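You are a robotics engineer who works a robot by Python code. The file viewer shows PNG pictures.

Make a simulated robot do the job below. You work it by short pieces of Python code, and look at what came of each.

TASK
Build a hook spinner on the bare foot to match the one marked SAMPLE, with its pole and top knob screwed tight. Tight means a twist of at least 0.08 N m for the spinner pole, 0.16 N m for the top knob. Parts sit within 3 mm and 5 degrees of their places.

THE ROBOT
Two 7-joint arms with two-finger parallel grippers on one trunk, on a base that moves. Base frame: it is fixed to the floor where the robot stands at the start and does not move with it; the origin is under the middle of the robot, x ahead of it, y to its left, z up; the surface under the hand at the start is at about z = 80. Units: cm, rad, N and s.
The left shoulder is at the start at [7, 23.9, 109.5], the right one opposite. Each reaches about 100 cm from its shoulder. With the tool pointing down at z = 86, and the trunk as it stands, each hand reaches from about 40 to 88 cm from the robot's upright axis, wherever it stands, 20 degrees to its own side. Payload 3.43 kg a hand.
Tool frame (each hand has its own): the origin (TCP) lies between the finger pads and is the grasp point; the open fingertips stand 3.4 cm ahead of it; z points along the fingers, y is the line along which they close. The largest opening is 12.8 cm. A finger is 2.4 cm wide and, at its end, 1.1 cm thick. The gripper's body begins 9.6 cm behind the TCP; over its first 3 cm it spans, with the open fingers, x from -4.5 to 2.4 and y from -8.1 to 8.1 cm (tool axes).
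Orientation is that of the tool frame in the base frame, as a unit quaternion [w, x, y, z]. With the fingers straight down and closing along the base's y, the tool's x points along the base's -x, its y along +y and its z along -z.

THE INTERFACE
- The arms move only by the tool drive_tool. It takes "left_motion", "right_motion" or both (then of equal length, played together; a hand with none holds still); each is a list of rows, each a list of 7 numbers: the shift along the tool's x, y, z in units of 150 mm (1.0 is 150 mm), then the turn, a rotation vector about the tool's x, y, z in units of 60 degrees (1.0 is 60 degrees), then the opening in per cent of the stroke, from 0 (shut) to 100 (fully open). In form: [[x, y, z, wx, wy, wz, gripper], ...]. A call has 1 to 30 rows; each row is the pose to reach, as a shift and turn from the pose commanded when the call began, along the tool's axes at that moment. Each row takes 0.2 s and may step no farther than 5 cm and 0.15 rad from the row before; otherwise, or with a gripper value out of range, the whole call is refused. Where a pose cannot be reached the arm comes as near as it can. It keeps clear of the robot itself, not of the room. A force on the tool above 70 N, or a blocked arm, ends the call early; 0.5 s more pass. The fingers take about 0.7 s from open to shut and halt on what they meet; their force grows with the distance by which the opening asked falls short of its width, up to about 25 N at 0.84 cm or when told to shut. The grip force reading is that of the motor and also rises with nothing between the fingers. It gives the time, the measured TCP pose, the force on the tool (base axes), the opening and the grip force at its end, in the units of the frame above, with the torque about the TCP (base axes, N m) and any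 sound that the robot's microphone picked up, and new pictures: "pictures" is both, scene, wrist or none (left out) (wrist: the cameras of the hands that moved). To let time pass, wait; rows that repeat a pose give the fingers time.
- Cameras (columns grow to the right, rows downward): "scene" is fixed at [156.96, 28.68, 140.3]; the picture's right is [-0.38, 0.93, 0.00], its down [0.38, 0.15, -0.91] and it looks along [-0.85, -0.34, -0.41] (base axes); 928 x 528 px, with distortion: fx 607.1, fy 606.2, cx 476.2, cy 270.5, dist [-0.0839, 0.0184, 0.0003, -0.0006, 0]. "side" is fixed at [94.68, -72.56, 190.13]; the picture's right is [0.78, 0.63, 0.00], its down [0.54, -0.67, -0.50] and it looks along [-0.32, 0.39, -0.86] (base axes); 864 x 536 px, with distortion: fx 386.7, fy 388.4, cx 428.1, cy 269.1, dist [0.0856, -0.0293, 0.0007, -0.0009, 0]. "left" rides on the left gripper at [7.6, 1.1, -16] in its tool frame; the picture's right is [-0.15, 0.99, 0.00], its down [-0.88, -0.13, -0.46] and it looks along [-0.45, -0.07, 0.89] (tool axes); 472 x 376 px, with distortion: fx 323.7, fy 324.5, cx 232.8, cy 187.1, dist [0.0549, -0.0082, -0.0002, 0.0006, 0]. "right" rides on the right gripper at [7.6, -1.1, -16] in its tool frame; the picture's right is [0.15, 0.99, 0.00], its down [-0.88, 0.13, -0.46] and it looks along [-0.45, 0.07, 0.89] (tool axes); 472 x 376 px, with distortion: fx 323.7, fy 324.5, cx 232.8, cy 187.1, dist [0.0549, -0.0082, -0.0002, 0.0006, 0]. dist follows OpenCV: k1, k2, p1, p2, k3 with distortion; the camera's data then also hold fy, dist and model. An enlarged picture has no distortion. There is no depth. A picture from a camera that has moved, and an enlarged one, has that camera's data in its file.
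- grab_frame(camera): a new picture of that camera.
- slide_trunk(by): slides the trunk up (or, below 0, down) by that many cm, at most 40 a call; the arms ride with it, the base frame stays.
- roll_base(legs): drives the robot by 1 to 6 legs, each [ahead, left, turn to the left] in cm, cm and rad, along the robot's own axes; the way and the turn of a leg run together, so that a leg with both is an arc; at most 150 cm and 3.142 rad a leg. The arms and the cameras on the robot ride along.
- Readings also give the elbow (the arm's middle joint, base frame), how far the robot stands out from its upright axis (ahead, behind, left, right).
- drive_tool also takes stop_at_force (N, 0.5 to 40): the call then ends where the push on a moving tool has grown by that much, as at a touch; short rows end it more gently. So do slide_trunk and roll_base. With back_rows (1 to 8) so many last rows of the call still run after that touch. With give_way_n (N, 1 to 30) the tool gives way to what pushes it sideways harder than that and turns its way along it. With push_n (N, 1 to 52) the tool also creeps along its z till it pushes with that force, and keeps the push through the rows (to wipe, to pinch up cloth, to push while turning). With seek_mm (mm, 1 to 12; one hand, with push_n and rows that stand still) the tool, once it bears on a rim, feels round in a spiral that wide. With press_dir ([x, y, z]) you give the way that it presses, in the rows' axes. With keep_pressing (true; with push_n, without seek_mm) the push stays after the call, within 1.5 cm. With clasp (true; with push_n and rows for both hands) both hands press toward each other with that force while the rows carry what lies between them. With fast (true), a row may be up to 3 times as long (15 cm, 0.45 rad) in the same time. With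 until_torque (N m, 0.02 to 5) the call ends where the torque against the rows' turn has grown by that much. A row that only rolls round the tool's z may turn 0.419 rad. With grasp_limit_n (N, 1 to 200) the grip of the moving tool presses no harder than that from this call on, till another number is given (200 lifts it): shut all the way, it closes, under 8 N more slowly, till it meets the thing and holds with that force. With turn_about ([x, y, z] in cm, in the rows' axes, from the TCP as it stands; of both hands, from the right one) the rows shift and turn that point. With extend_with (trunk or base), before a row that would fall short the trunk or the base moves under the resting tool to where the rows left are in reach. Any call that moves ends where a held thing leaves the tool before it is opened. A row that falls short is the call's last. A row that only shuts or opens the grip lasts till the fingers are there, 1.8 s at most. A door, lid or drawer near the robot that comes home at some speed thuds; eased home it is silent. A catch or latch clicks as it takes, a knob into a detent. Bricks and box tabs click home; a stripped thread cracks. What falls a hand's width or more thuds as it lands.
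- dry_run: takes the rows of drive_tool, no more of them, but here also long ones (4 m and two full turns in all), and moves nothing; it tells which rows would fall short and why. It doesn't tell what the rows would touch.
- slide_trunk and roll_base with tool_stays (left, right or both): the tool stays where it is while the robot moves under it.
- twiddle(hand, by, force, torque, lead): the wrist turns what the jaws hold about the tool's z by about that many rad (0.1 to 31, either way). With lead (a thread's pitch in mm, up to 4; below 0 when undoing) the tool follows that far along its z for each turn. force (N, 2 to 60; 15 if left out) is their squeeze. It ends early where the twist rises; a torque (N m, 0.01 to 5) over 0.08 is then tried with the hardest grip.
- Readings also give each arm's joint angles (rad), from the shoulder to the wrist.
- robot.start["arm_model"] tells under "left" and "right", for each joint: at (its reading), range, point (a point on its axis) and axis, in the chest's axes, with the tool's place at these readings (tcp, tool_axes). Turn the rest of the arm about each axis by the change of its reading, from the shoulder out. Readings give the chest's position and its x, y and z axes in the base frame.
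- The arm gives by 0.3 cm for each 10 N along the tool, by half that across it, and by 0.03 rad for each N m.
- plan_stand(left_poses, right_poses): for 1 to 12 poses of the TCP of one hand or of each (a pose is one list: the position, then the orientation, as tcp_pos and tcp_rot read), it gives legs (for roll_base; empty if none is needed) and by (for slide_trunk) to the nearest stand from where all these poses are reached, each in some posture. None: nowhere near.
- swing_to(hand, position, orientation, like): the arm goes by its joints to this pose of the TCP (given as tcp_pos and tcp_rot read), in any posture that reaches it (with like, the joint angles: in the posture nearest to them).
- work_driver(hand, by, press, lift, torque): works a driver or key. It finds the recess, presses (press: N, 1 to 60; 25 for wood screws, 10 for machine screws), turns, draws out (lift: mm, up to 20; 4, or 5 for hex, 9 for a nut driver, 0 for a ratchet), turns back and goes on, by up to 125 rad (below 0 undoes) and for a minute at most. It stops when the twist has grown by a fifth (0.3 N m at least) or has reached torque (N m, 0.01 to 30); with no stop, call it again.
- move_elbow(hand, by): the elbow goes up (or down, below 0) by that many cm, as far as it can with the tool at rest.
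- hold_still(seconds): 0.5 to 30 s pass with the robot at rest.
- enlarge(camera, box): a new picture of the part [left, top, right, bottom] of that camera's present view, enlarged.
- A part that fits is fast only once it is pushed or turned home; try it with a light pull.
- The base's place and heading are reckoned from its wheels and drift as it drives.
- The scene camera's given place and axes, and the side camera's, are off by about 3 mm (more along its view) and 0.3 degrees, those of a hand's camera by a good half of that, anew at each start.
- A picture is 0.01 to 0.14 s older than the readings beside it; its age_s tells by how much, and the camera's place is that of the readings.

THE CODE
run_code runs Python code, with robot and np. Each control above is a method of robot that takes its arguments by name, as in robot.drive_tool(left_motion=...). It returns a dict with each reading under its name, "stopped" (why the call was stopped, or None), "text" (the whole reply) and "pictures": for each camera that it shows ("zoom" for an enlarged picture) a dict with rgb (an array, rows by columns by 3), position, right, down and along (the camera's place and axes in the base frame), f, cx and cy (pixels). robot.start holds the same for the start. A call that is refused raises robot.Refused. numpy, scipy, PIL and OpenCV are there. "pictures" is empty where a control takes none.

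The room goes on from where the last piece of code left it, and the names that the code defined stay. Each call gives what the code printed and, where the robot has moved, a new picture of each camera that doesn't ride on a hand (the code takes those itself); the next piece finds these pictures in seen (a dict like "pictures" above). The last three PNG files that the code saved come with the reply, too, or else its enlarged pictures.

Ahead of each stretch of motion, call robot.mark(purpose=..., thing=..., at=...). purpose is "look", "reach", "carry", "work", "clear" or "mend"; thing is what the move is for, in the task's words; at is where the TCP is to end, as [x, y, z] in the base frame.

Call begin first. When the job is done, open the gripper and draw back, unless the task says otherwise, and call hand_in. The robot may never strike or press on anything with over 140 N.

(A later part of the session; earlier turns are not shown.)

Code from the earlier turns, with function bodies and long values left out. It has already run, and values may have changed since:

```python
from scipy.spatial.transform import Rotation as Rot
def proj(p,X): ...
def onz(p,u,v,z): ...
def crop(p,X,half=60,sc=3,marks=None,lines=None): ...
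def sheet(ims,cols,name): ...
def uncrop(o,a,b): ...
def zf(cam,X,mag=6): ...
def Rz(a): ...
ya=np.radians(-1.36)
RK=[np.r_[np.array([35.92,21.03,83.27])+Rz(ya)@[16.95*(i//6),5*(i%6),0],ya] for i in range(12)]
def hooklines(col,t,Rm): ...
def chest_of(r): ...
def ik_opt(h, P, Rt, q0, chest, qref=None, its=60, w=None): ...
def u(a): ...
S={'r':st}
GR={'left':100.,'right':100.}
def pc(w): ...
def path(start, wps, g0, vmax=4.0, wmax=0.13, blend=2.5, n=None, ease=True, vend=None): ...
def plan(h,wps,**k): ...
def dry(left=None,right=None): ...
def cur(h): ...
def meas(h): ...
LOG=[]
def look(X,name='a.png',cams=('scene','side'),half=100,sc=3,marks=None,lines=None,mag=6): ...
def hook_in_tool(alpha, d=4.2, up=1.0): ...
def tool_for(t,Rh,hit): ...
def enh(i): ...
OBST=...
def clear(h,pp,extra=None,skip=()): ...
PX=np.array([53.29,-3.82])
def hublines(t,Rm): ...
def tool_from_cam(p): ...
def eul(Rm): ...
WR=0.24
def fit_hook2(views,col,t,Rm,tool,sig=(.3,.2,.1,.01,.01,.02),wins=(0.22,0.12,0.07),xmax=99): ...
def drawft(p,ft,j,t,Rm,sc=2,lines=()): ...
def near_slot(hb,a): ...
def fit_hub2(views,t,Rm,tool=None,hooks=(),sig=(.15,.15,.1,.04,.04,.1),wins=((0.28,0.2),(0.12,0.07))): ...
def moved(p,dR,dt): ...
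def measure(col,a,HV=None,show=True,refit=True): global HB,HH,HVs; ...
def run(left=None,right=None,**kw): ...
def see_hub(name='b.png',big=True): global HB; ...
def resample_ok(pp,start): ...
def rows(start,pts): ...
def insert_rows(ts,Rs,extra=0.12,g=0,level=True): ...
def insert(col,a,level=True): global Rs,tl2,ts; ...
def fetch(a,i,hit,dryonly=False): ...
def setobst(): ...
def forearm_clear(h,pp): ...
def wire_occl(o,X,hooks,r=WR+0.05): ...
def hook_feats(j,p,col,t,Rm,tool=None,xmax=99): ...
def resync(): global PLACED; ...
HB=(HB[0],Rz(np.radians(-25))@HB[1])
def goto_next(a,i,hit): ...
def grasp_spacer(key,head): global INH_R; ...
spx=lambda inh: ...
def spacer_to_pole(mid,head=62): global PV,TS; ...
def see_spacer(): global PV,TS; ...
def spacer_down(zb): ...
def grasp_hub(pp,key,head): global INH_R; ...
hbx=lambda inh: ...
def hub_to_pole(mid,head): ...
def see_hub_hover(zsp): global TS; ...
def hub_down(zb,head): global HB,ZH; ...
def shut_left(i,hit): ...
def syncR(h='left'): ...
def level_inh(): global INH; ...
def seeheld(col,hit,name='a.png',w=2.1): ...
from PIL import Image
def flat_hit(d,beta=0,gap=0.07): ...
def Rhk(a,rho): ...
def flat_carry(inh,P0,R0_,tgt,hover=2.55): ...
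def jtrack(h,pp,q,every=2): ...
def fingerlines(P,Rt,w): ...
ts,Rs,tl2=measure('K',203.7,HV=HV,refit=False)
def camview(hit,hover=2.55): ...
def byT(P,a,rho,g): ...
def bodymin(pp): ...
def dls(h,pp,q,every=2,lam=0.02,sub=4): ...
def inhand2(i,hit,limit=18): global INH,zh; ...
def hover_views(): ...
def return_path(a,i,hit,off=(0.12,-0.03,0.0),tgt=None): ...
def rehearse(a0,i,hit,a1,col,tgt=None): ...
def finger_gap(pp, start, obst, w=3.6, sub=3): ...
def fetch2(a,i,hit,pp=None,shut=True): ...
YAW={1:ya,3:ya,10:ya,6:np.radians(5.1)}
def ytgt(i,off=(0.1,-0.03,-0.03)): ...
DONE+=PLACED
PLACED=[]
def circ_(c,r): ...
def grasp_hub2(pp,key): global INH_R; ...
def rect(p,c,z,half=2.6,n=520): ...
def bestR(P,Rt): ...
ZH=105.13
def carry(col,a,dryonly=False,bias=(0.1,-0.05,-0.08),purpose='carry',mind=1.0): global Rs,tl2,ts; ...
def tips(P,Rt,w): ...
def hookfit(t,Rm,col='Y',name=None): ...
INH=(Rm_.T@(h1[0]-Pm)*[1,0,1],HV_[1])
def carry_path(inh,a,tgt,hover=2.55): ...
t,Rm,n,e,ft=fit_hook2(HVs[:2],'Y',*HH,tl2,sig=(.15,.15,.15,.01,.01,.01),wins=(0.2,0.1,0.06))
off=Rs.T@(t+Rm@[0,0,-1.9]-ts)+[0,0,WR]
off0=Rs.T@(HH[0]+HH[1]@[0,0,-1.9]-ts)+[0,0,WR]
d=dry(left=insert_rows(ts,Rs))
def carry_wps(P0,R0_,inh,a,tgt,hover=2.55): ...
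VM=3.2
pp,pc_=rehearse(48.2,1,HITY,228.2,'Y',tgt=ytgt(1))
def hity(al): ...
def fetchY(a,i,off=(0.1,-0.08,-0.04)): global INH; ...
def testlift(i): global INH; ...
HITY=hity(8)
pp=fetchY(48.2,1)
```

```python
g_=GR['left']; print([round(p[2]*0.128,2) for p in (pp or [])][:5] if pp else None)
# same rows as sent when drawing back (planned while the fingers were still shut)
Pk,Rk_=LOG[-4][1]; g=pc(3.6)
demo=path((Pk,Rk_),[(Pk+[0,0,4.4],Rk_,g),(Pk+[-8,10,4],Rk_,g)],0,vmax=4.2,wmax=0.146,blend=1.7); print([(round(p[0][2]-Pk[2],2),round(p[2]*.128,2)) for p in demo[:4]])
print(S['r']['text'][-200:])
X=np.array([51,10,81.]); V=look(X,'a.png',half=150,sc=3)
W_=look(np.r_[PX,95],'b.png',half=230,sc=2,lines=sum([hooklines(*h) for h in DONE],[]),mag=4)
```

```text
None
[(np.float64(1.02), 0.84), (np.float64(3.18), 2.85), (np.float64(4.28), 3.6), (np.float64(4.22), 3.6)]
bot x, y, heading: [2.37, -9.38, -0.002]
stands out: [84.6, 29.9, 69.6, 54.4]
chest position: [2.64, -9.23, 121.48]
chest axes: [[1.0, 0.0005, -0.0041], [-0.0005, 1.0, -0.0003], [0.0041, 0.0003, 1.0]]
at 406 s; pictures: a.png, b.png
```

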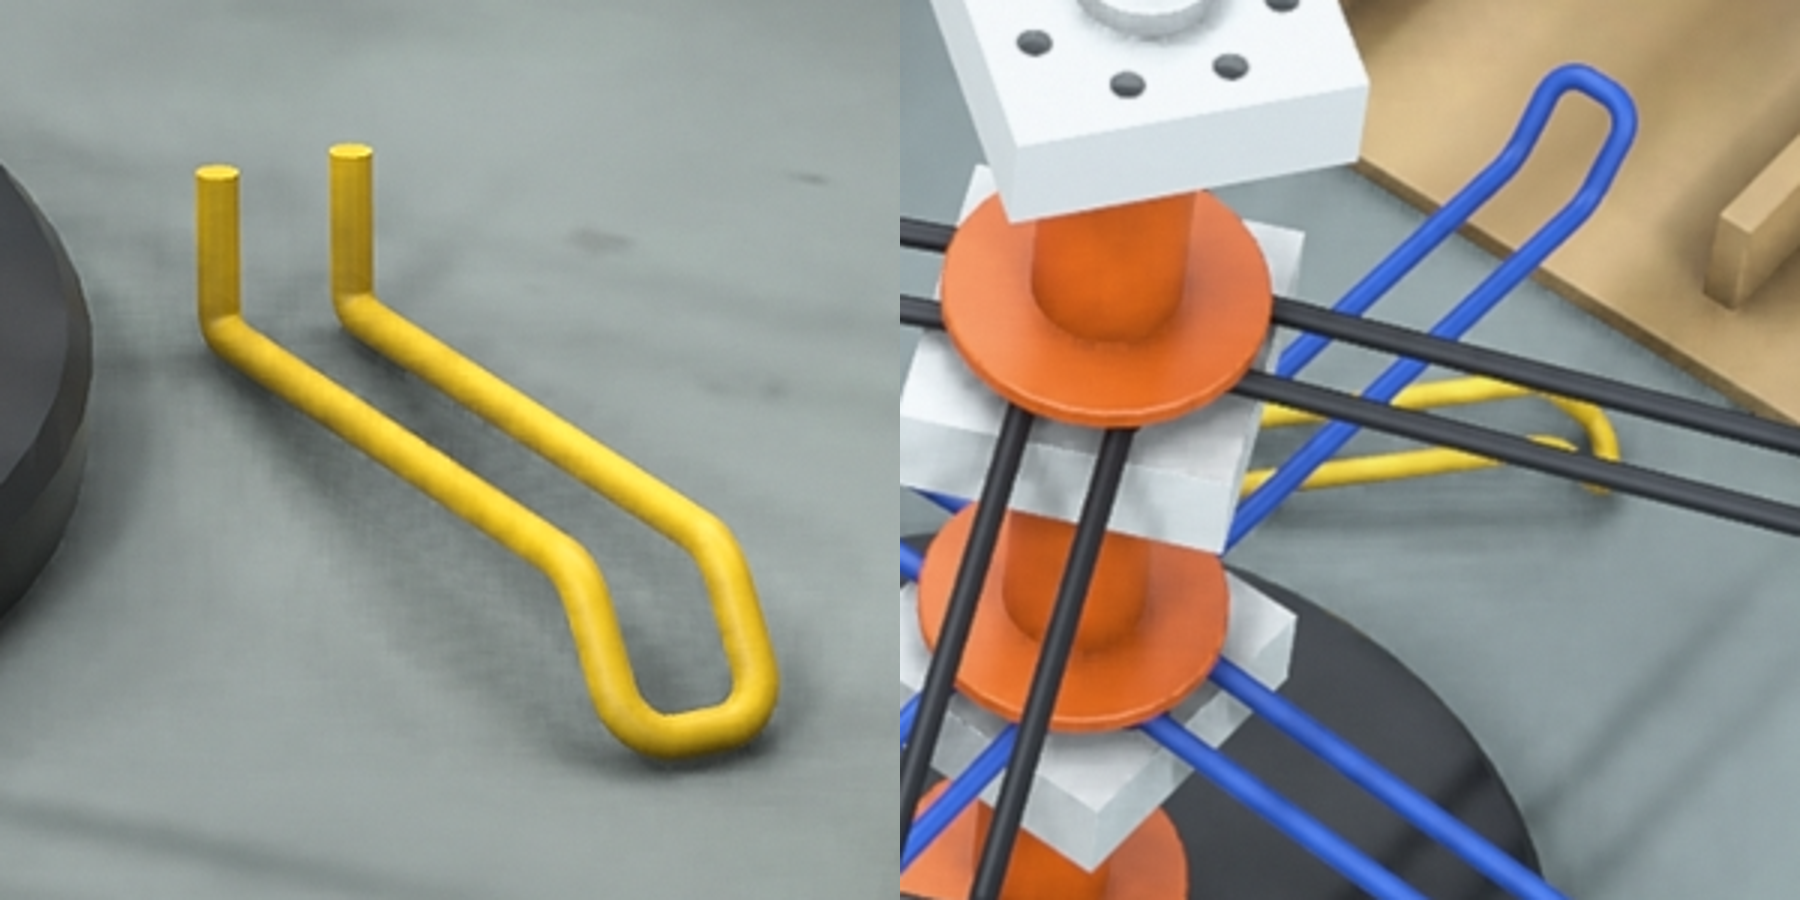

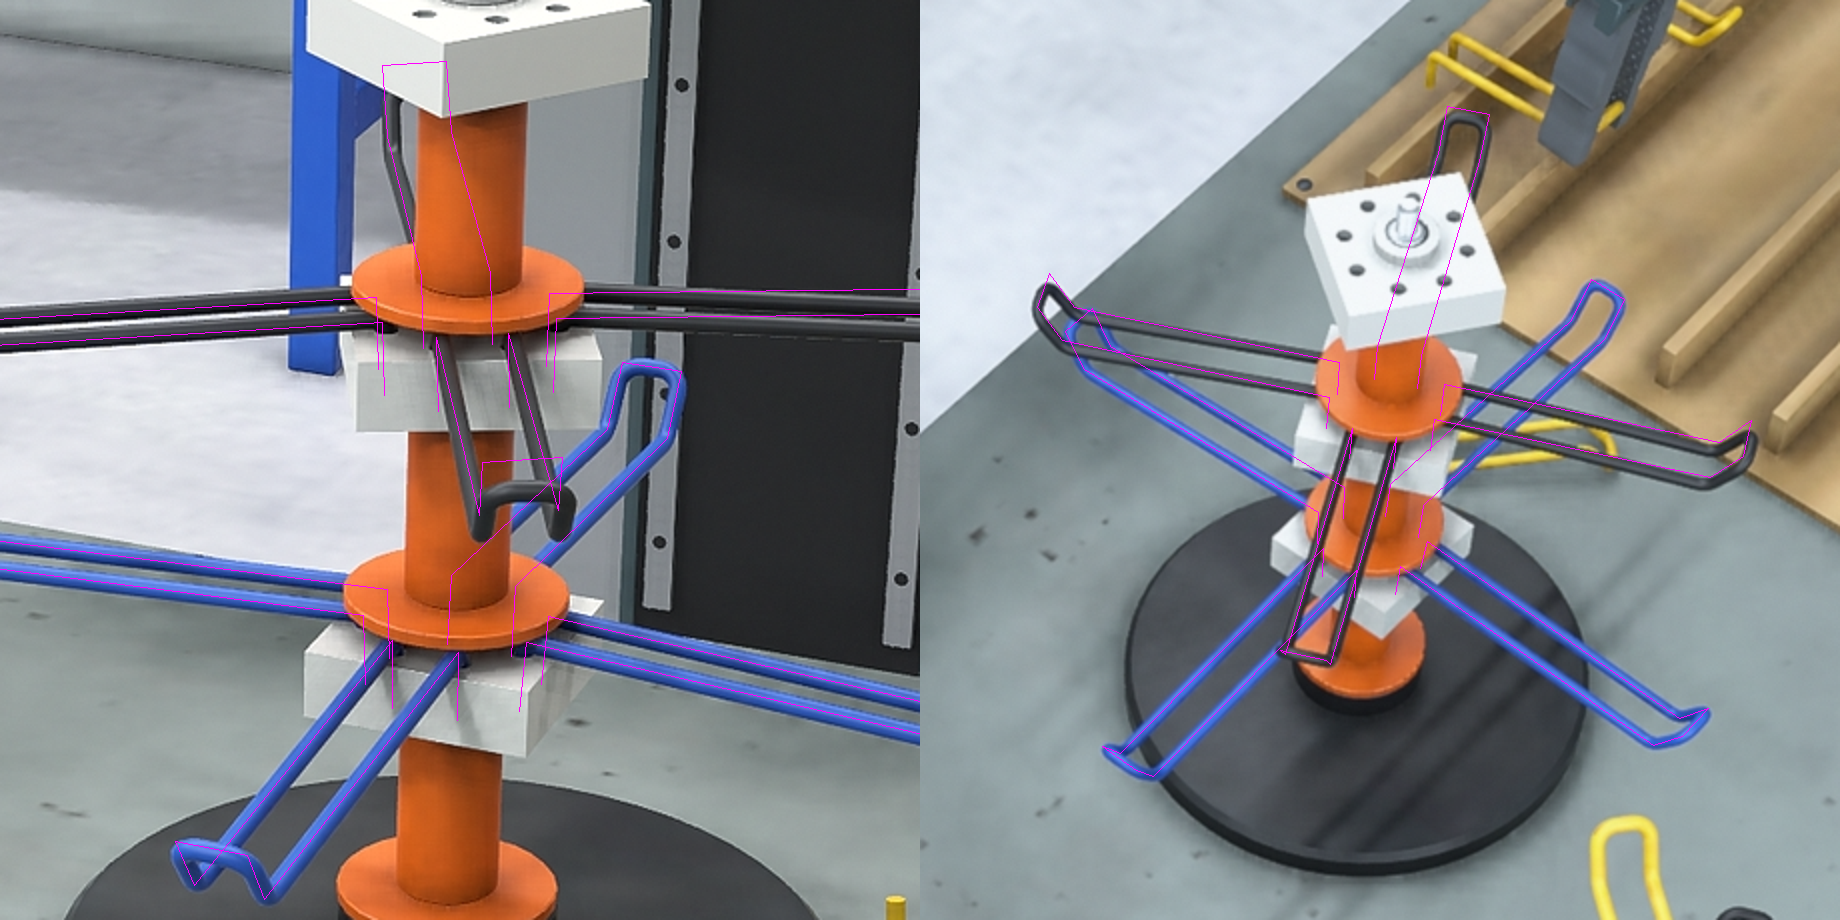

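```python
sc=V['scene']; f_=lambda a,b,z: np.array(onz(sc,*uncrop(V['sceneo'],a,b),z))
A=f_(217,173,82.14); B=f_(350,151,82.14); C=f_(578,560,81.85); D=f_(715,532,81.85); print(A,B,C,D)
m0=(A+B)/2; m1=(C+D)/2; yaw=np.arctan2(*(m1-m0)[1::-1]); print(np.degrees(yaw))
Rm=Rz(yaw)@Rot.from_euler('y',-9.9,degrees=True).as_matrix()@np.diag([1.,-1,-1]); t=m0-Rm@[0,0,-1.9]
for k in range(2): t,Rm,n,e,ft=fit_hook2([V['scene'],V['side']],'Y',t,Rm,meas('left'),sig=(.3,.3,.04,.01,.01,.05),wins=(0.25,0.15,0.07))
FU=(t,Rm); print(t,Rm.round(3),np.degrees(np.arctan2(Rm[1,0],Rm[0,0])),n,e,'bend',t+Rm@[8.56,0,0],'bar',t+Rm@[9.51,0,1.65])
sheet([crop(V[c],X,150,2,lines=hooklines('Y',t,Rm))[0] for c in ('scene','side')],2,'a.png')
def hit_low(delta,past=1.2,dz=0.0):
    # tool comes from the tip end; it points delta above the hook's -x; camera on the pins' side (-z)
    a=np.radians(delta); z=np.array([-np.cos(a),0,np.sin(a)]); x=np.array([-np.sin(a),0,-np.cos(a)]); Rt=np.c_[x,np.cross(z,x),z]
    P=np.array([8.56,0,dz])+z*(past-3.4); return Rt.T@(-P),Rt.T
ch=chest_of(S['r'])
def sols(h,P,Rt,seeds=None):
    out=[]
    for q5 in (-2.3,-1.2,0,1.2,2.3):
      for q7 in (-2,0,2):
        q0=np.array([1.3,0.8,-1.5,1.5,q5,1.3,q7]); s=ik_opt(h,np.array(P,float),Rt,q0,ch,its=40)
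        if s[1]<0.3 and not any(np.abs(s[0]-o[0]).max()<0.3 for o in out): out.append(s)
    return out
for delta in (20,25):
    HU=hit_low(delta); Pg,Rg=tool_for(*FU,HU); print('delta',delta,Pg.round(1),Rg[:,2].round(2),camview(HU)[:2]); clear('left',[(Pg,Rg,pc(3.4))])
    for s in sols('left',Pg,Rg): print('   pick',s[0].round(2),'marg %.2f j%d'%s[2:4],s[4].round(0))
    for a in (52,75):
        Rk=Rz(np.radians(a)); tk=np.r_[PX,ZH]+Rk@[2.047,0,2.04]; P,Rt=tool_for(tk,Rk,HU); clear('left',[(P,Rt,pc(3.4))])
        for s in sols('left',P,Rt): print('   slot',a,s[0].round(2),'marg %.2f j%d'%s[2:4],s[4].round(0))
```

```text
[47.612  6.464 82.14 ] [46.51   7.763 82.14 ] [54.376 12.046 81.85 ] [53.222 13.3   81.85 ]
39.524856777104844
[47.462  7.353 80.336] [[ 0.759  0.636  0.138]
 [ 0.627 -0.771  0.107]
 [ 0.175  0.005 -0.985]] 39.57403280220649 [224, 79] 0.007 bend [53.959 12.722 81.833] bar [54.908 13.495 80.374]
delta 20 [55.4 13.9 82.9] [-0.67 -0.55 -0.5 ] [(212, 66), (235, 63)]
clearance {'sample': (30.8, 0), 'pole': (13.4, 0), 'built': (6.4, 0), 'knob': (63.2, 0), 'hub2': (21.9, 0)} lowest 80.18 rows 1
   pick [ 1.23  0.66 -1.71  1.11 -0.73  1.66 -2.14] marg 0.35 j6 [ 43.  38. 109.]
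   pick [ 1.23  0.66 -1.71  1.11  2.41 -1.66  1.  ] marg 0.35 j6 [ 43.  39. 109.]
clearance {'sample': (24.3, 0), 'pole': (9.2, 0), 'built': (0.3, 0), 'knob': (58.4, 0), 'hub2': (6.0, 0)} lowest 90.1 rows 1
   slot 52 [ 1.49  0.5  -2.21  1.02 -2.63 -1.94 -2.1 ] marg 0.06 j6 [ 48.  33. 117.]
   slot 52 [ 1.14  0.56 -1.35  1.02  0.01  1.84  1.45] marg 0.17 j6 [ 44.  35. 106.]
   slot 52 [ 0.85  0.37 -0.52  1.02  2.63 -1.94 -1.28] marg 0.06 j6 [41. 29. 97.]
clearance {'sample': (28.0, 0), 'pole': (9.2, 0), 'built': (0.9, 0), 'knob': (61.4, 0), 'hub2': (5.2, 0)} lowest 90.1 rows 1
   slot 75 [ 1.57  0.82 -2.24  1.54 -2.57 -1.47 -2.35] marg 0.29 j5 [ 40.  44. 119.]
   slot 75 [ 1.2   0.92 -1.63  1.54  0.25  1.34  1.08] marg 0.67 j6 [ 36.  47. 111.]
   slot 75 [ 1.    0.9  -1.32  1.54  0.09  1.31  1.24] marg 0.69 j6 [ 34.  46. 107.]
delta 25 [55.3 13.9 83.1] [-0.63 -0.52 -0.57] [(210, 58), (234, 54)]
clearance {'sample': (30.7, 0), 'pole': (13.4, 0), 'built': (6.1, 0), 'knob': (63.2, 0), 'hub2': (20.4, 0)} lowest 80.15 rows 1
   pick [ 1.18  0.7  -1.56  1.21 -0.88  1.64 -2.04] marg 0.37 j6 [ 41.  40. 108.]
   pick [ 1.25  0.69 -1.7   1.21  2.34 -1.59  1.06] marg 0.42 j6 [ 42.  40. 110.]
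clearance {'sample': (24.3, 0), 'pole': (9.2, 0), 'built': (0.3, 0), 'knob': (58.4, 0), 'hub2': (5.9, 0)} lowest 88.52 rows 1
   slot 52 [ 1.42  0.51 -2.1   1.01 -2.63 -1.95 -2.05] marg 0.05 j6 [ 47.  33. 114.]
   slot 52 [ 1.06  0.54 -1.24  1.01  0.01  1.85  1.49] marg 0.15 j6 [ 43.  34. 104.]
   slot 52 [ 0.8   0.32 -0.43  1.01  2.63 -1.95 -1.23] marg 0.05 j6 [41. 27. 95.]
clearance {'sample': (28.0, 0), 'pole': (9.2, 0), 'built': (0.8, 0), 'knob': (61.5, 0), 'hub2': (5.1, 0)} lowest 88.52 rows 1
   slot 75 [ 1.51  0.81 -2.22  1.52 -2.52 -1.53 -2.38] marg 0.34 j5 [ 41.  44. 118.]
   slot 75 [ 1.17  0.89 -1.64  1.52  0.33  1.39  1.03] marg 0.62 j6 [ 36.  46. 110.]
   slot 75 [ 0.89  0.86 -1.19  1.52  0.09  1.34  1.26] marg 0.67 j6 [ 33.  45. 104.]
at 406 s; pictures: a.png
```

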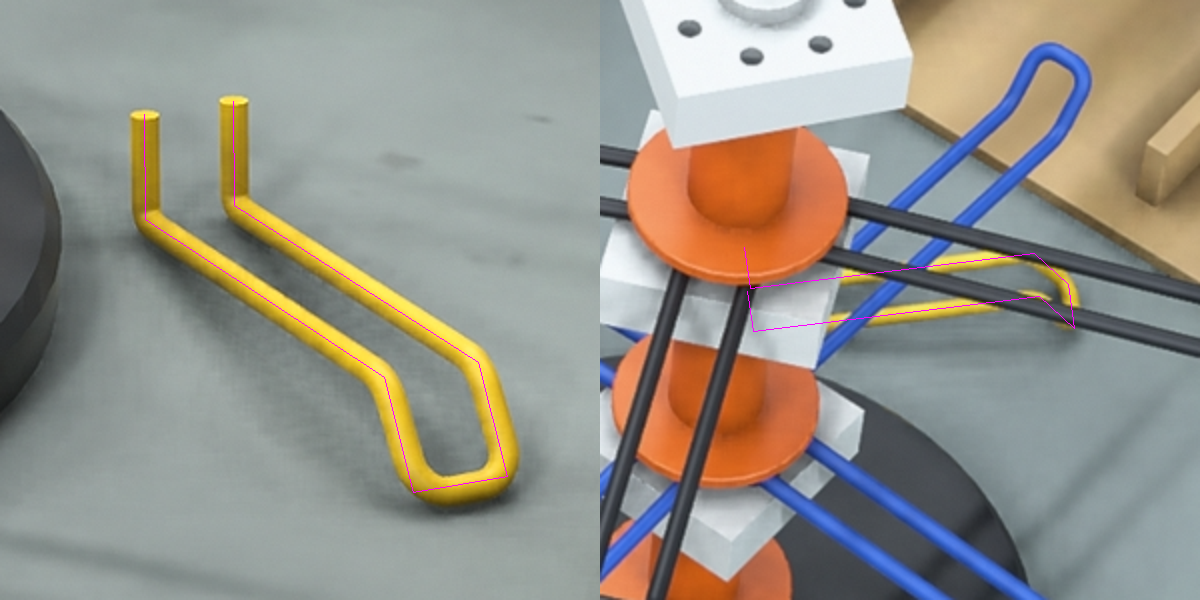

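```python
PLACED=[]; setobst()
_rp=return_path
def return_path(a,i,hit,off=(0.12,-0.03,0.0),tgt=None):
    g0=GR['left']; GR['left']=pc(3.6)
    try: pp=_rp(a,i,hit,off,tgt)
    finally: GR['left']=g0
    assert min(p[2] for p in pp)>=pc(3.45)
    return pp
g_=np.linspace(-2.9,2.9,7); OBST['hub2']=np.array([[x,y,z] for x in g_ for y in g_ for z in (0,1.8)])@HB[1].T+HB[0]
_cw=carry_wps
def carry_path(inh,a,tgt,hover=2.55):
    P0,R0_=cur('left'); W=_cw(P0,R0_,inh,a,tgt,hover)
    if a>160:
        W[0]=(P0+[0,0,5.5],Rz(np.radians(15))@R0_,0); t,Rk=tgt
        W[-2]=(*tool_for(t+Rk@[0.6,0,0]+[0,0,4.4],Rz(np.radians(-4))@Rk,inh),0)
        return plan('left',W,vmax=3.4,wmax=0.147,blend=1.8)
    return plan('left',W,vmax=VM,wmax=0.146,blend=1.8)
pp=carry('Y',231.9,bias=(0.1,-0.05,0.0),mind=0.7,dryonly=True)
o=dls('left',pp,np.array(S['r']['left_joint angles']),3)
```

```text
clearance {'sample': (24.9, 29), 'pole': (2.2, 29), 'built': (7.2, 9), 'knob': (52.5, 29), 'hub2': (0.9, 29)} lowest 85.06 rows 30
(np.float64(2.801672353063319), 0.14583909452833674)
[9.5, 9.8, 10.1, 10.6, 11.8, 12.6, 10.5, 8.8, 7.6, 7.2, 7.7, 7.7, 7.6, 7.9, 8.5, 7.6, 6.9, 6.5, 6.3, 5.8, 5.1, 4.6, 4.3, 3.9, 3.9, 4.0, 3.5, 2.8, 1.6, 0.9]
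every row is in reach
[[36.2, 25.6, 85.7], [36.3, 24.7, 87.9], [36.6, 23.3, 90.7], [37.5, 21.8, 93.0], [38.5, 20.4, 95.2], [39.7, 19.0, 97.5], [41.0, 17.8, 99.7], [42.4, 16.7, 101.9], [43.9, 15.7, 104.2], [45.5, 14.9, 106.4], [47.0, 14.1, 108.4], [47.7, 12.5, 109.4], [48.1, 10.7, 109.9], [48.4, 9.0, 110.4], [48.7, 7.6, 111.0], [48.9, 6.2, 111.5], [49.0, 5.1, 112.0], [49.0, 4.0, 112.5], [48.9, 3.1, 113.0], [49.1, 2.1, 113.2], [49.6, 1.0, 113.2], [49.9, -0.1, 113.1], [50.0, -1.2, 113.1], [50.0, -2.2, 113.1], [49.8, -3.3, 113.0], [49.7, -4.4, 112.9], [50.4, -5.1, 112.4], [51.4, -5.5, 111.7], [51.9, -5.6, 110.4], [52.1, -5.4, 109.7]]
[[  1.66   1.19  -1.82   2.22  -1.51   1.45  -1.86   0.   122.39  44.87  25.62  93.58]
 [  1.78   1.19  -1.76   2.2   -1.36   1.51  -1.44   0.   124.82  46.13  24.58 100.39]
 [  1.9    1.17  -1.7    2.17  -1.25   1.56  -0.99   0.   127.49  47.45  23.5  107.11]
 [  2.01   1.12  -1.68   2.18  -1.18   1.58  -0.49   0.   130.39  47.61  21.04 112.32]
 [  2.1    1.02  -1.69   2.31  -1.17   1.49   0.16   0.   133.85  44.99  15.24 113.88]
 [  2.2    0.85  -1.71   2.39  -1.15   1.42   0.82   0.   139.1   42.36   9.42 115.43]
 [  2.28   0.62  -1.75   2.37  -1.13   1.33   1.42   0.   144.91  41.27   3.05 116.11]
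 [  2.33   0.38  -1.81   2.26  -1.09   1.26   1.92   0.   149.26  41.63  -3.87 115.98]
 [  2.36   0.18  -1.88   2.09  -1.01   1.22   2.3    0.   151.2   43.49 -10.09 115.34]
 [  2.33   0.09  -1.97   1.97  -1.     1.19   2.49   0.   150.09  46.86 -12.18 112.62]]
at 406 s; pictures: scene, side
```

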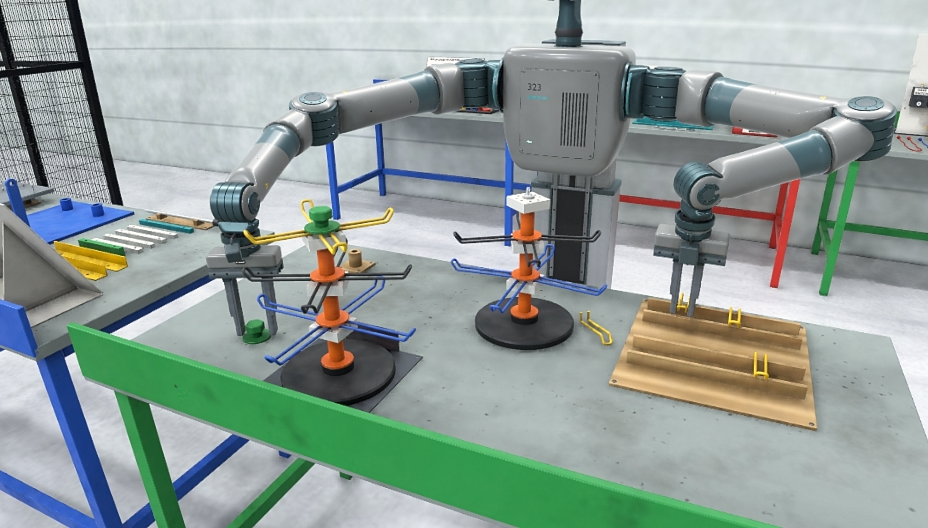

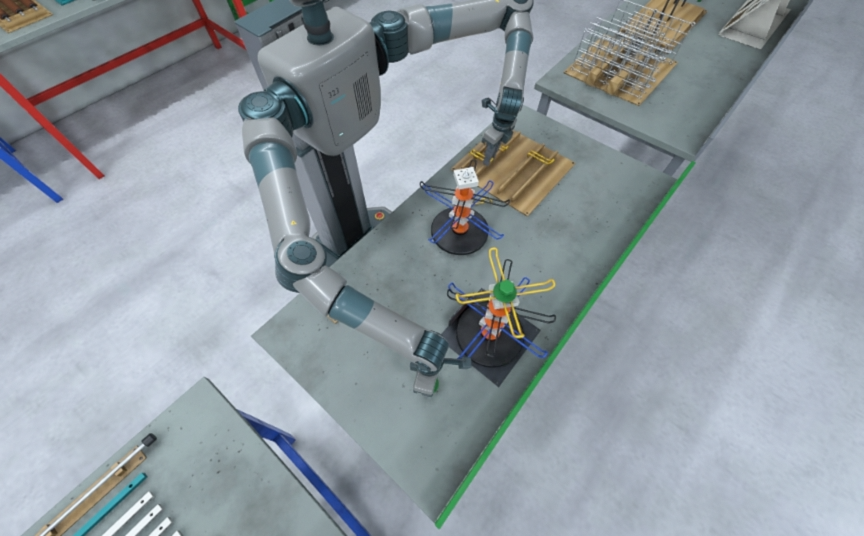

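```python
pp=carry('Y',231.9,bias=(0.1,-0.05,0.0),mind=0.7)
```

```text
clearance {'sample': (24.9, 29), 'pole': (2.2, 29), 'built': (7.2, 9), 'knob': (52.5, 29), 'hub2': (0.9, 29)} lowest 85.06 rows 30
(np.float64(2.801672353063319), 0.14583909452833674)
[9.5, 9.8, 10.1, 10.6, 11.8, 12.6, 10.5, 8.8, 7.6, 7.2, 7.7, 7.7, 7.6, 7.9, 8.5, 7.6, 6.9, 6.5, 6.3, 5.8, 5.1, 4.6, 4.3, 3.9, 3.9, 4.0, 3.5, 2.8, 1.6, 0.9]
every row is in reach
left meas-cmd [-0.1  -0.05 -0.04] [ 0.24 -0.19 -0.18] F [-0.7, -0.1, -0.7] T [0.0, 0.02, -0.02] w 2.12 t 412.1
[2.337, 0.093, -1.97, 1.981, -1.007, 1.187, 2.499]
hub [ 53.286  -3.781 105.125] [51.92 -0.11  0.  ]  handcam (29, 0.016) true-cmd [ 0.2  -0.09 -0.12]
tip in slot frame: hand only [-0.084  0.049  0.161] all [0.012 0.055 0.22 ] rot [ 1.99 -0.96  0.7 ] [146, 154, 191] 0.029 inh [7.901 0.004 4.668]
at 412 s; pictures: scene, side, a.png
```

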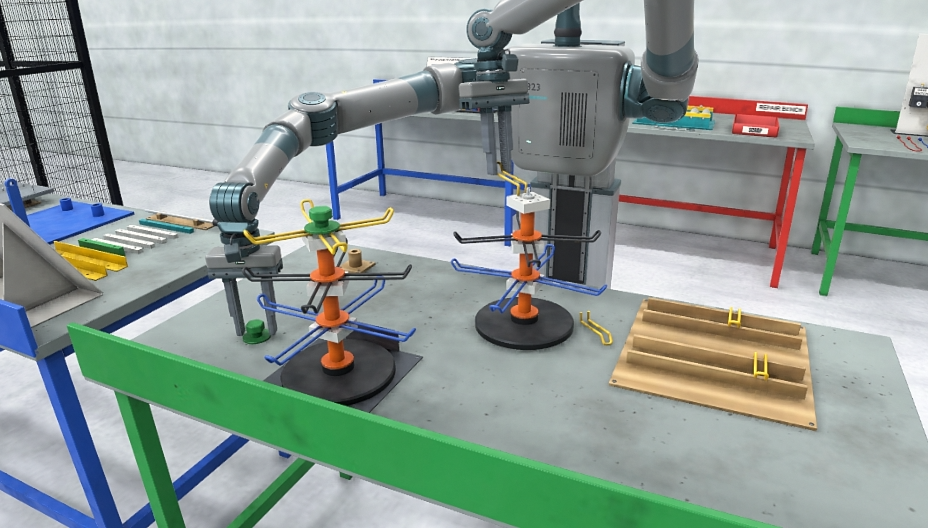

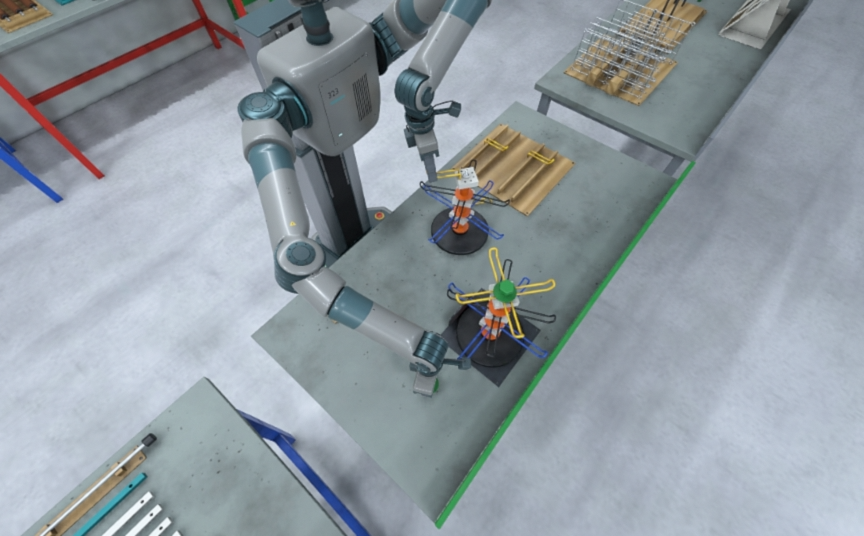

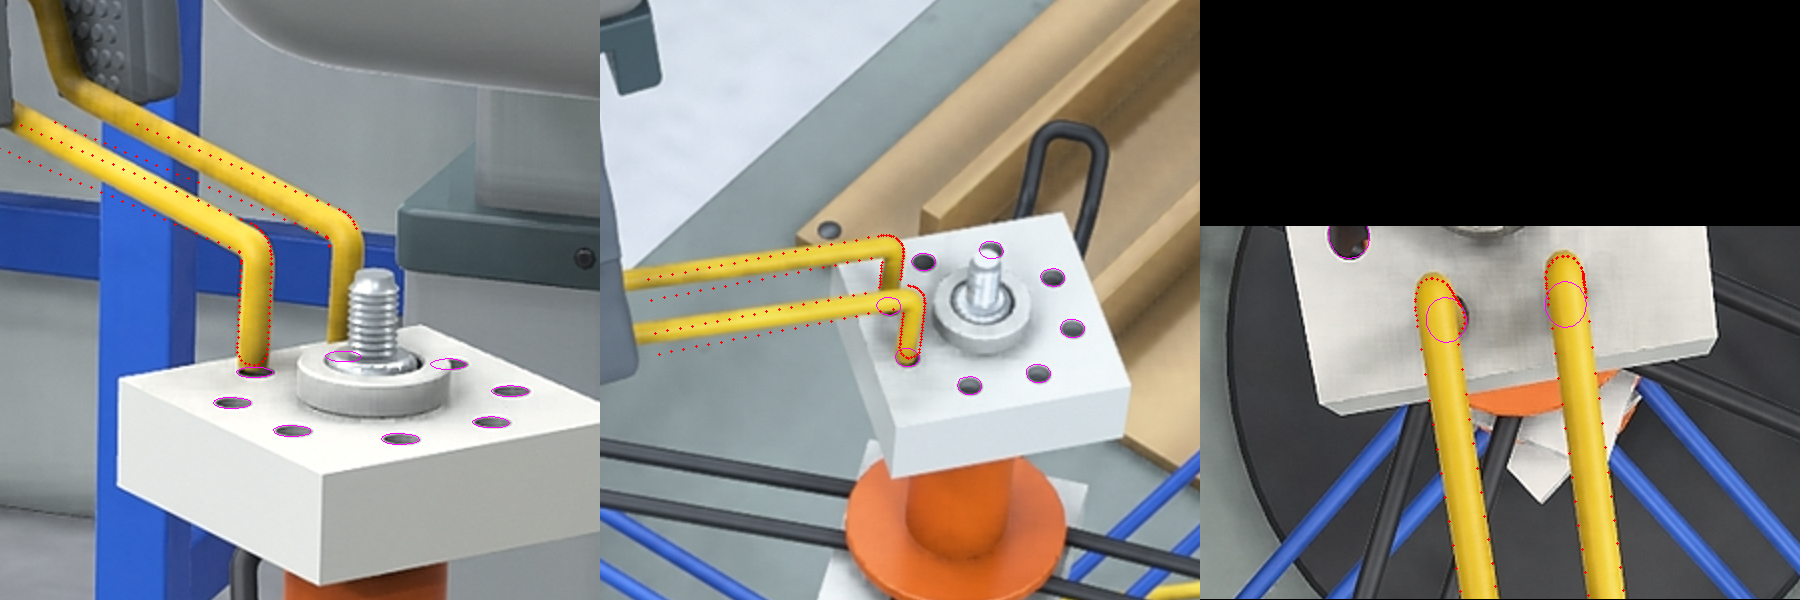

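```python
HV=hover_views()
hb=fit_hub2(HV[:2],*HB,tool=meas('left'),hooks=[('Y',*HH)],sig=(.05,.05,.05,.02,.02,.03)); print('hub',hb[0],eul(hb[1]),hb[2:4]); HB=hb[:2]
ts,Rs=near_slot(HB,231.9)
t,Rm=HH[0],Rs@Rot.from_euler('y',-4.5,degrees=True).as_matrix()
for k in range(2): t,Rm,n,e,ft=fit_hook2(HV[:2],'Y',t,Rm,meas('left'),sig=(.15,.15,.15,.06,.06,.03),wins=(0.25,0.15,0.07))
print('fixed',Rs.T@(t+Rm@[0,0,-1.9]-ts)+[0,0,WR],eul(Rs.T@Rm),n,e)
tl=tool_from_cam(HV[2]); h2=fit_hub2([HV[2]],*HB,tool=tl,hooks=[('Y',t,Rm)],sig=(.3,.3,.08,.002,.002,.006),wins=((0.4,0.25),(0.12,0.07))); print('hub in hand cam',h2[0]-HB[0],eul(h2[1]),h2[2:4])
dR=HB[1]@h2[1].T; dt=HB[0]-dR@h2[0]; hc=moved(HV[2],dR,dt); tl2=(dR@tl[0]+dt,dR@tl[1])
t2,R2,n,e,ft=fit_hook2([HV[0],HV[1],hc],'Y',t,Rm,tl2,sig=(.1,.1,.1,.03,.03,.02),wins=(0.2,0.1,0.06))
print('all',Rs.T@(t2+R2@[0,0,-1.9]-ts)+[0,0,WR],eul(Rs.T@R2),n,e); HH=(t2,R2)
ims=[]
for j,p in enumerate([HV[0],HV[1],hc]):
    im=drawft(p,ft,j,t2,R2,2,lines=hublines(*HB)[:8]); uu,vv=proj(p,ts+Rs@[1.5,0,0.8])[0]*2; hw=300
    ims.append(im.crop((int(uu-hw),int(vv-hw),int(uu+hw),int(vv+hw))))
sheet(ims,3,'a.png')
```

```text
hub [ 53.282  -3.784 105.129] [51.94 -0.07  0.01] (340, 0.008)
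fixed [ 0.098 -0.006  0.128] [ 0.76 -4.02 -0.08] [154, 167] 0.011
hub in hand cam [ 0.031  0.069 -0.124] [52.11 -0.07  0.01] (32, 0.005)
all [0.087 0.004 0.131] [-0.16 -3.41 -0.08] [158, 168, 181] 0.013
at 412 s; pictures: a.png
```

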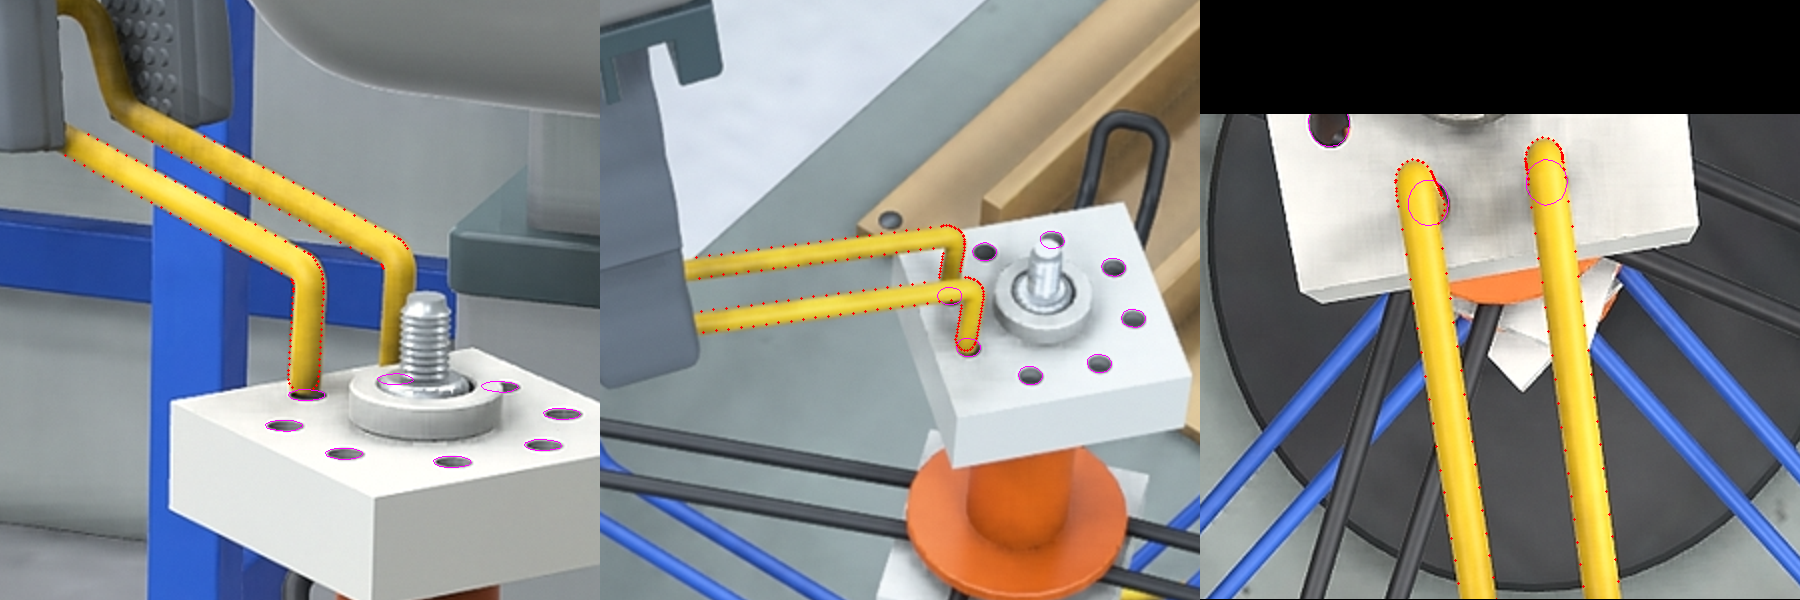

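```python
HH=(t2,Rs@Rot.from_euler('y',-3.7,degrees=True).as_matrix()); tip=t2+R2@[0,0,-1.9]; HH=(tip-HH[1]@[0,0,-1.9],HH[1])
INH=(tl2[1].T@(HH[0]-tl2[0]),tl2[1].T@HH[1])
pp=insert_rows(ts,Rs); pp[0]=(pp[1][0]+[0,0,0.06],pp[1][1],0)
print([(p[0]-cur('left')[0]).round(2).tolist() for p in pp]); d=dry(left=pp)
if 'every row' in d['text']:
    robot.mark(purpose='carry',thing='yellow hook',at=pp[-1][0].tolist())
    r=run(left=pp,stop_at_force=3.5)
    def seated(a,name='a.png'):
        global HB
        V=[zf('scene',HB[0]+[0,0,2]),zf('side',HB[0]+[0,0,2])]; ts,Rs=near_slot(HB,a)
        hb=fit_hub2(V,*HB,tool=meas('left'),hooks=[('Y',ts,Rs)]+PLACED,sig=(.08,.08,.08,.05,.05,.05),wins=((0.35,0.25),(0.2,0.12),(0.1,0.07))); HB=hb[:2]; ts,Rs=near_slot(HB,a)
        t,Rm=ts,Rs
        for k in range(2): t,Rm,n,e,ft=fit_hook2(V,'Y',t,Rm,meas('left'),sig=(.05,.05,.3,.03,.06,.02),wins=(0.3,0.15,0.07))
        print('hub',HB[0],eul(HB[1]),hb[2:4],'hook origin in slot',(Rs.T@(t-ts)).round(2),eul(Rs.T@Rm),n,e)
        X=ts+Rs@[1,0,0]; zl=zf('left',X,2.0)
        sheet([crop(p,X,150,2,lines=hublines(*HB)[:8]+hooklines('Y',t,Rm))[0] for p in V]+[Image.fromarray(zl['rgb']).resize((753,600)).crop((76,0,676,600))],3,name)
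    seated(231.9)
```

```text
[[-0.16, -0.2, -0.41], [-0.16, -0.2, -0.47], [-0.16, -0.2, -0.74], [-0.16, -0.2, -0.99], [-0.16, -0.2, -1.34], [-0.16, -0.2, -1.75], [-0.16, -0.2, -2.04], [-0.16, -0.19, -2.24], [-0.16, -0.19, -2.46]]
every row is in reach
left meas-cmd [-0.09 -0.12 -0.02] [ 0.25 -0.38 -0.3 ] F [-0.5, -0.2, 0.7] T [0.05, -0.03, 0.0] w 2.12 t 414.4
hub [ 53.302  -3.795 105.164] [52.05 -2.05 -0.03] (341, 0.007) hook origin in slot [0.01 0.08 0.06] [ 0.05 -1.7   0.19] [96, 106] 0.006
at 415 s; pictures: scene, side, a.png
```

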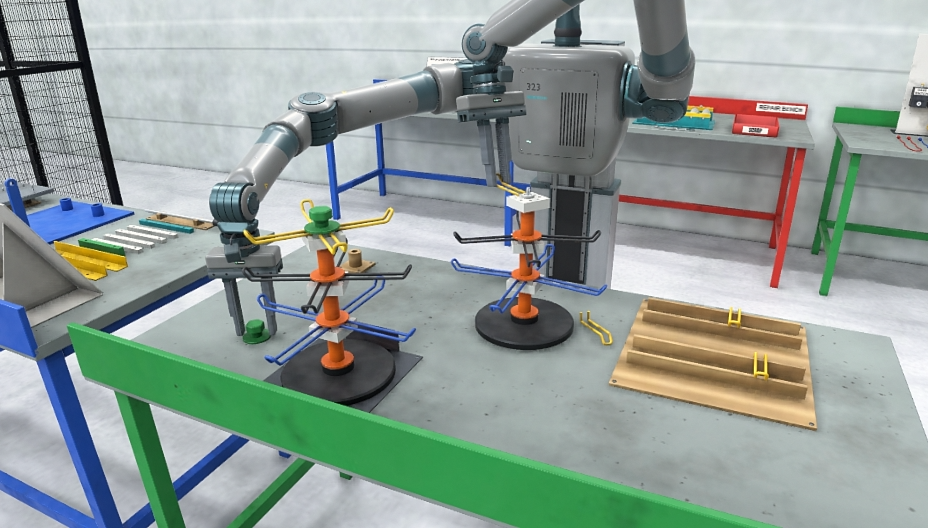

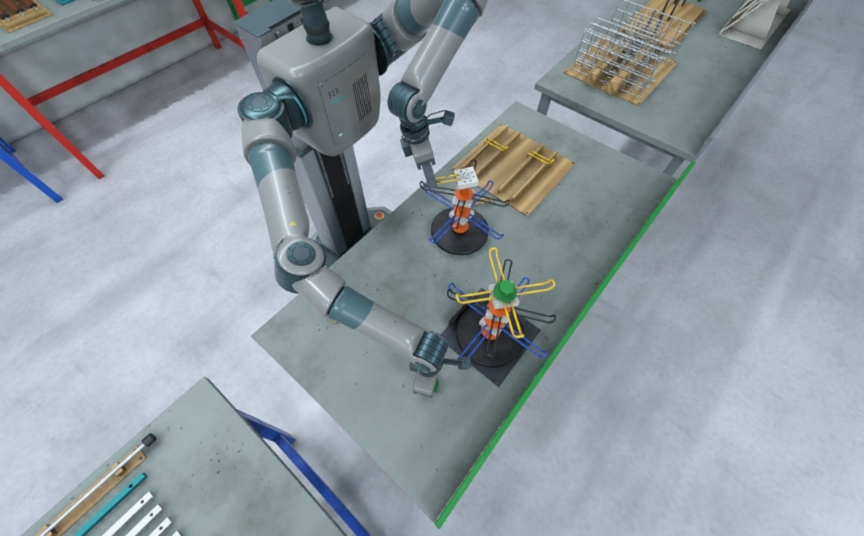

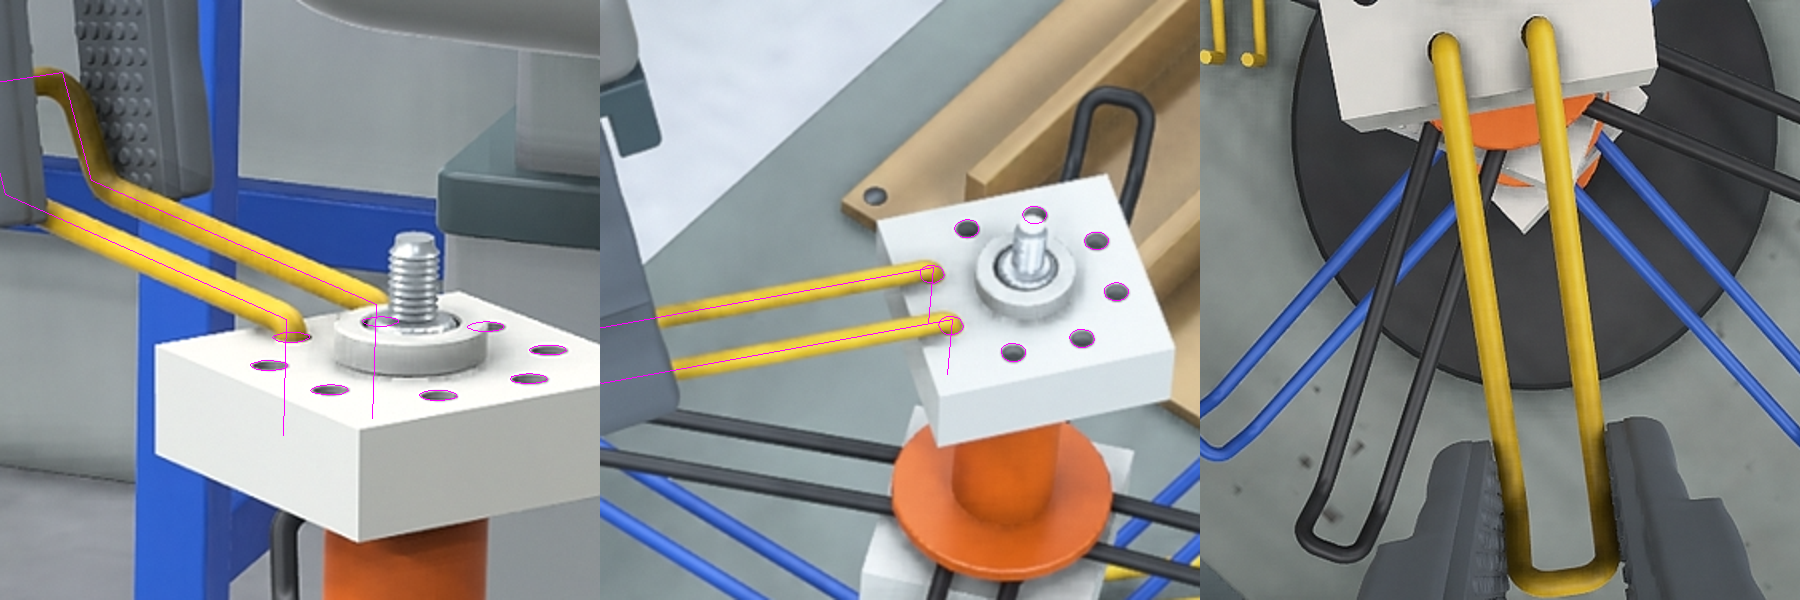

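```python
PLACED=[('Y',*near_slot(HB,232))]; setobst()
def rail_lines(y0=-3.0,y1=28.0):
    L=[]; o=np.array([52.87,20.63,0]); Ry=Rz(ya)
    for xo in (-16.95,0):
      for x0,x1 in ((1.3,2.0),(7.3,8.0)):
        L.append(np.array([[xo+x0,y1,83],[xo+x0,y0,83],[xo+x1,y0,83],[xo+x1,y1,83]])@Ry.T+o)
        L.append(np.array([[xo+x0,y0,83],[xo+x0,y0,80.6],[xo+x1,y0,80.6],[xo+x1,y0,83]])@Ry.T+o)
    return L
V=look(np.array([56,16,82.]),'a.png',half=150,sc=3,lines=rail_lines()+hooklines('Y',*FU))
```

```text
at 415 s; pictures: a.png
```

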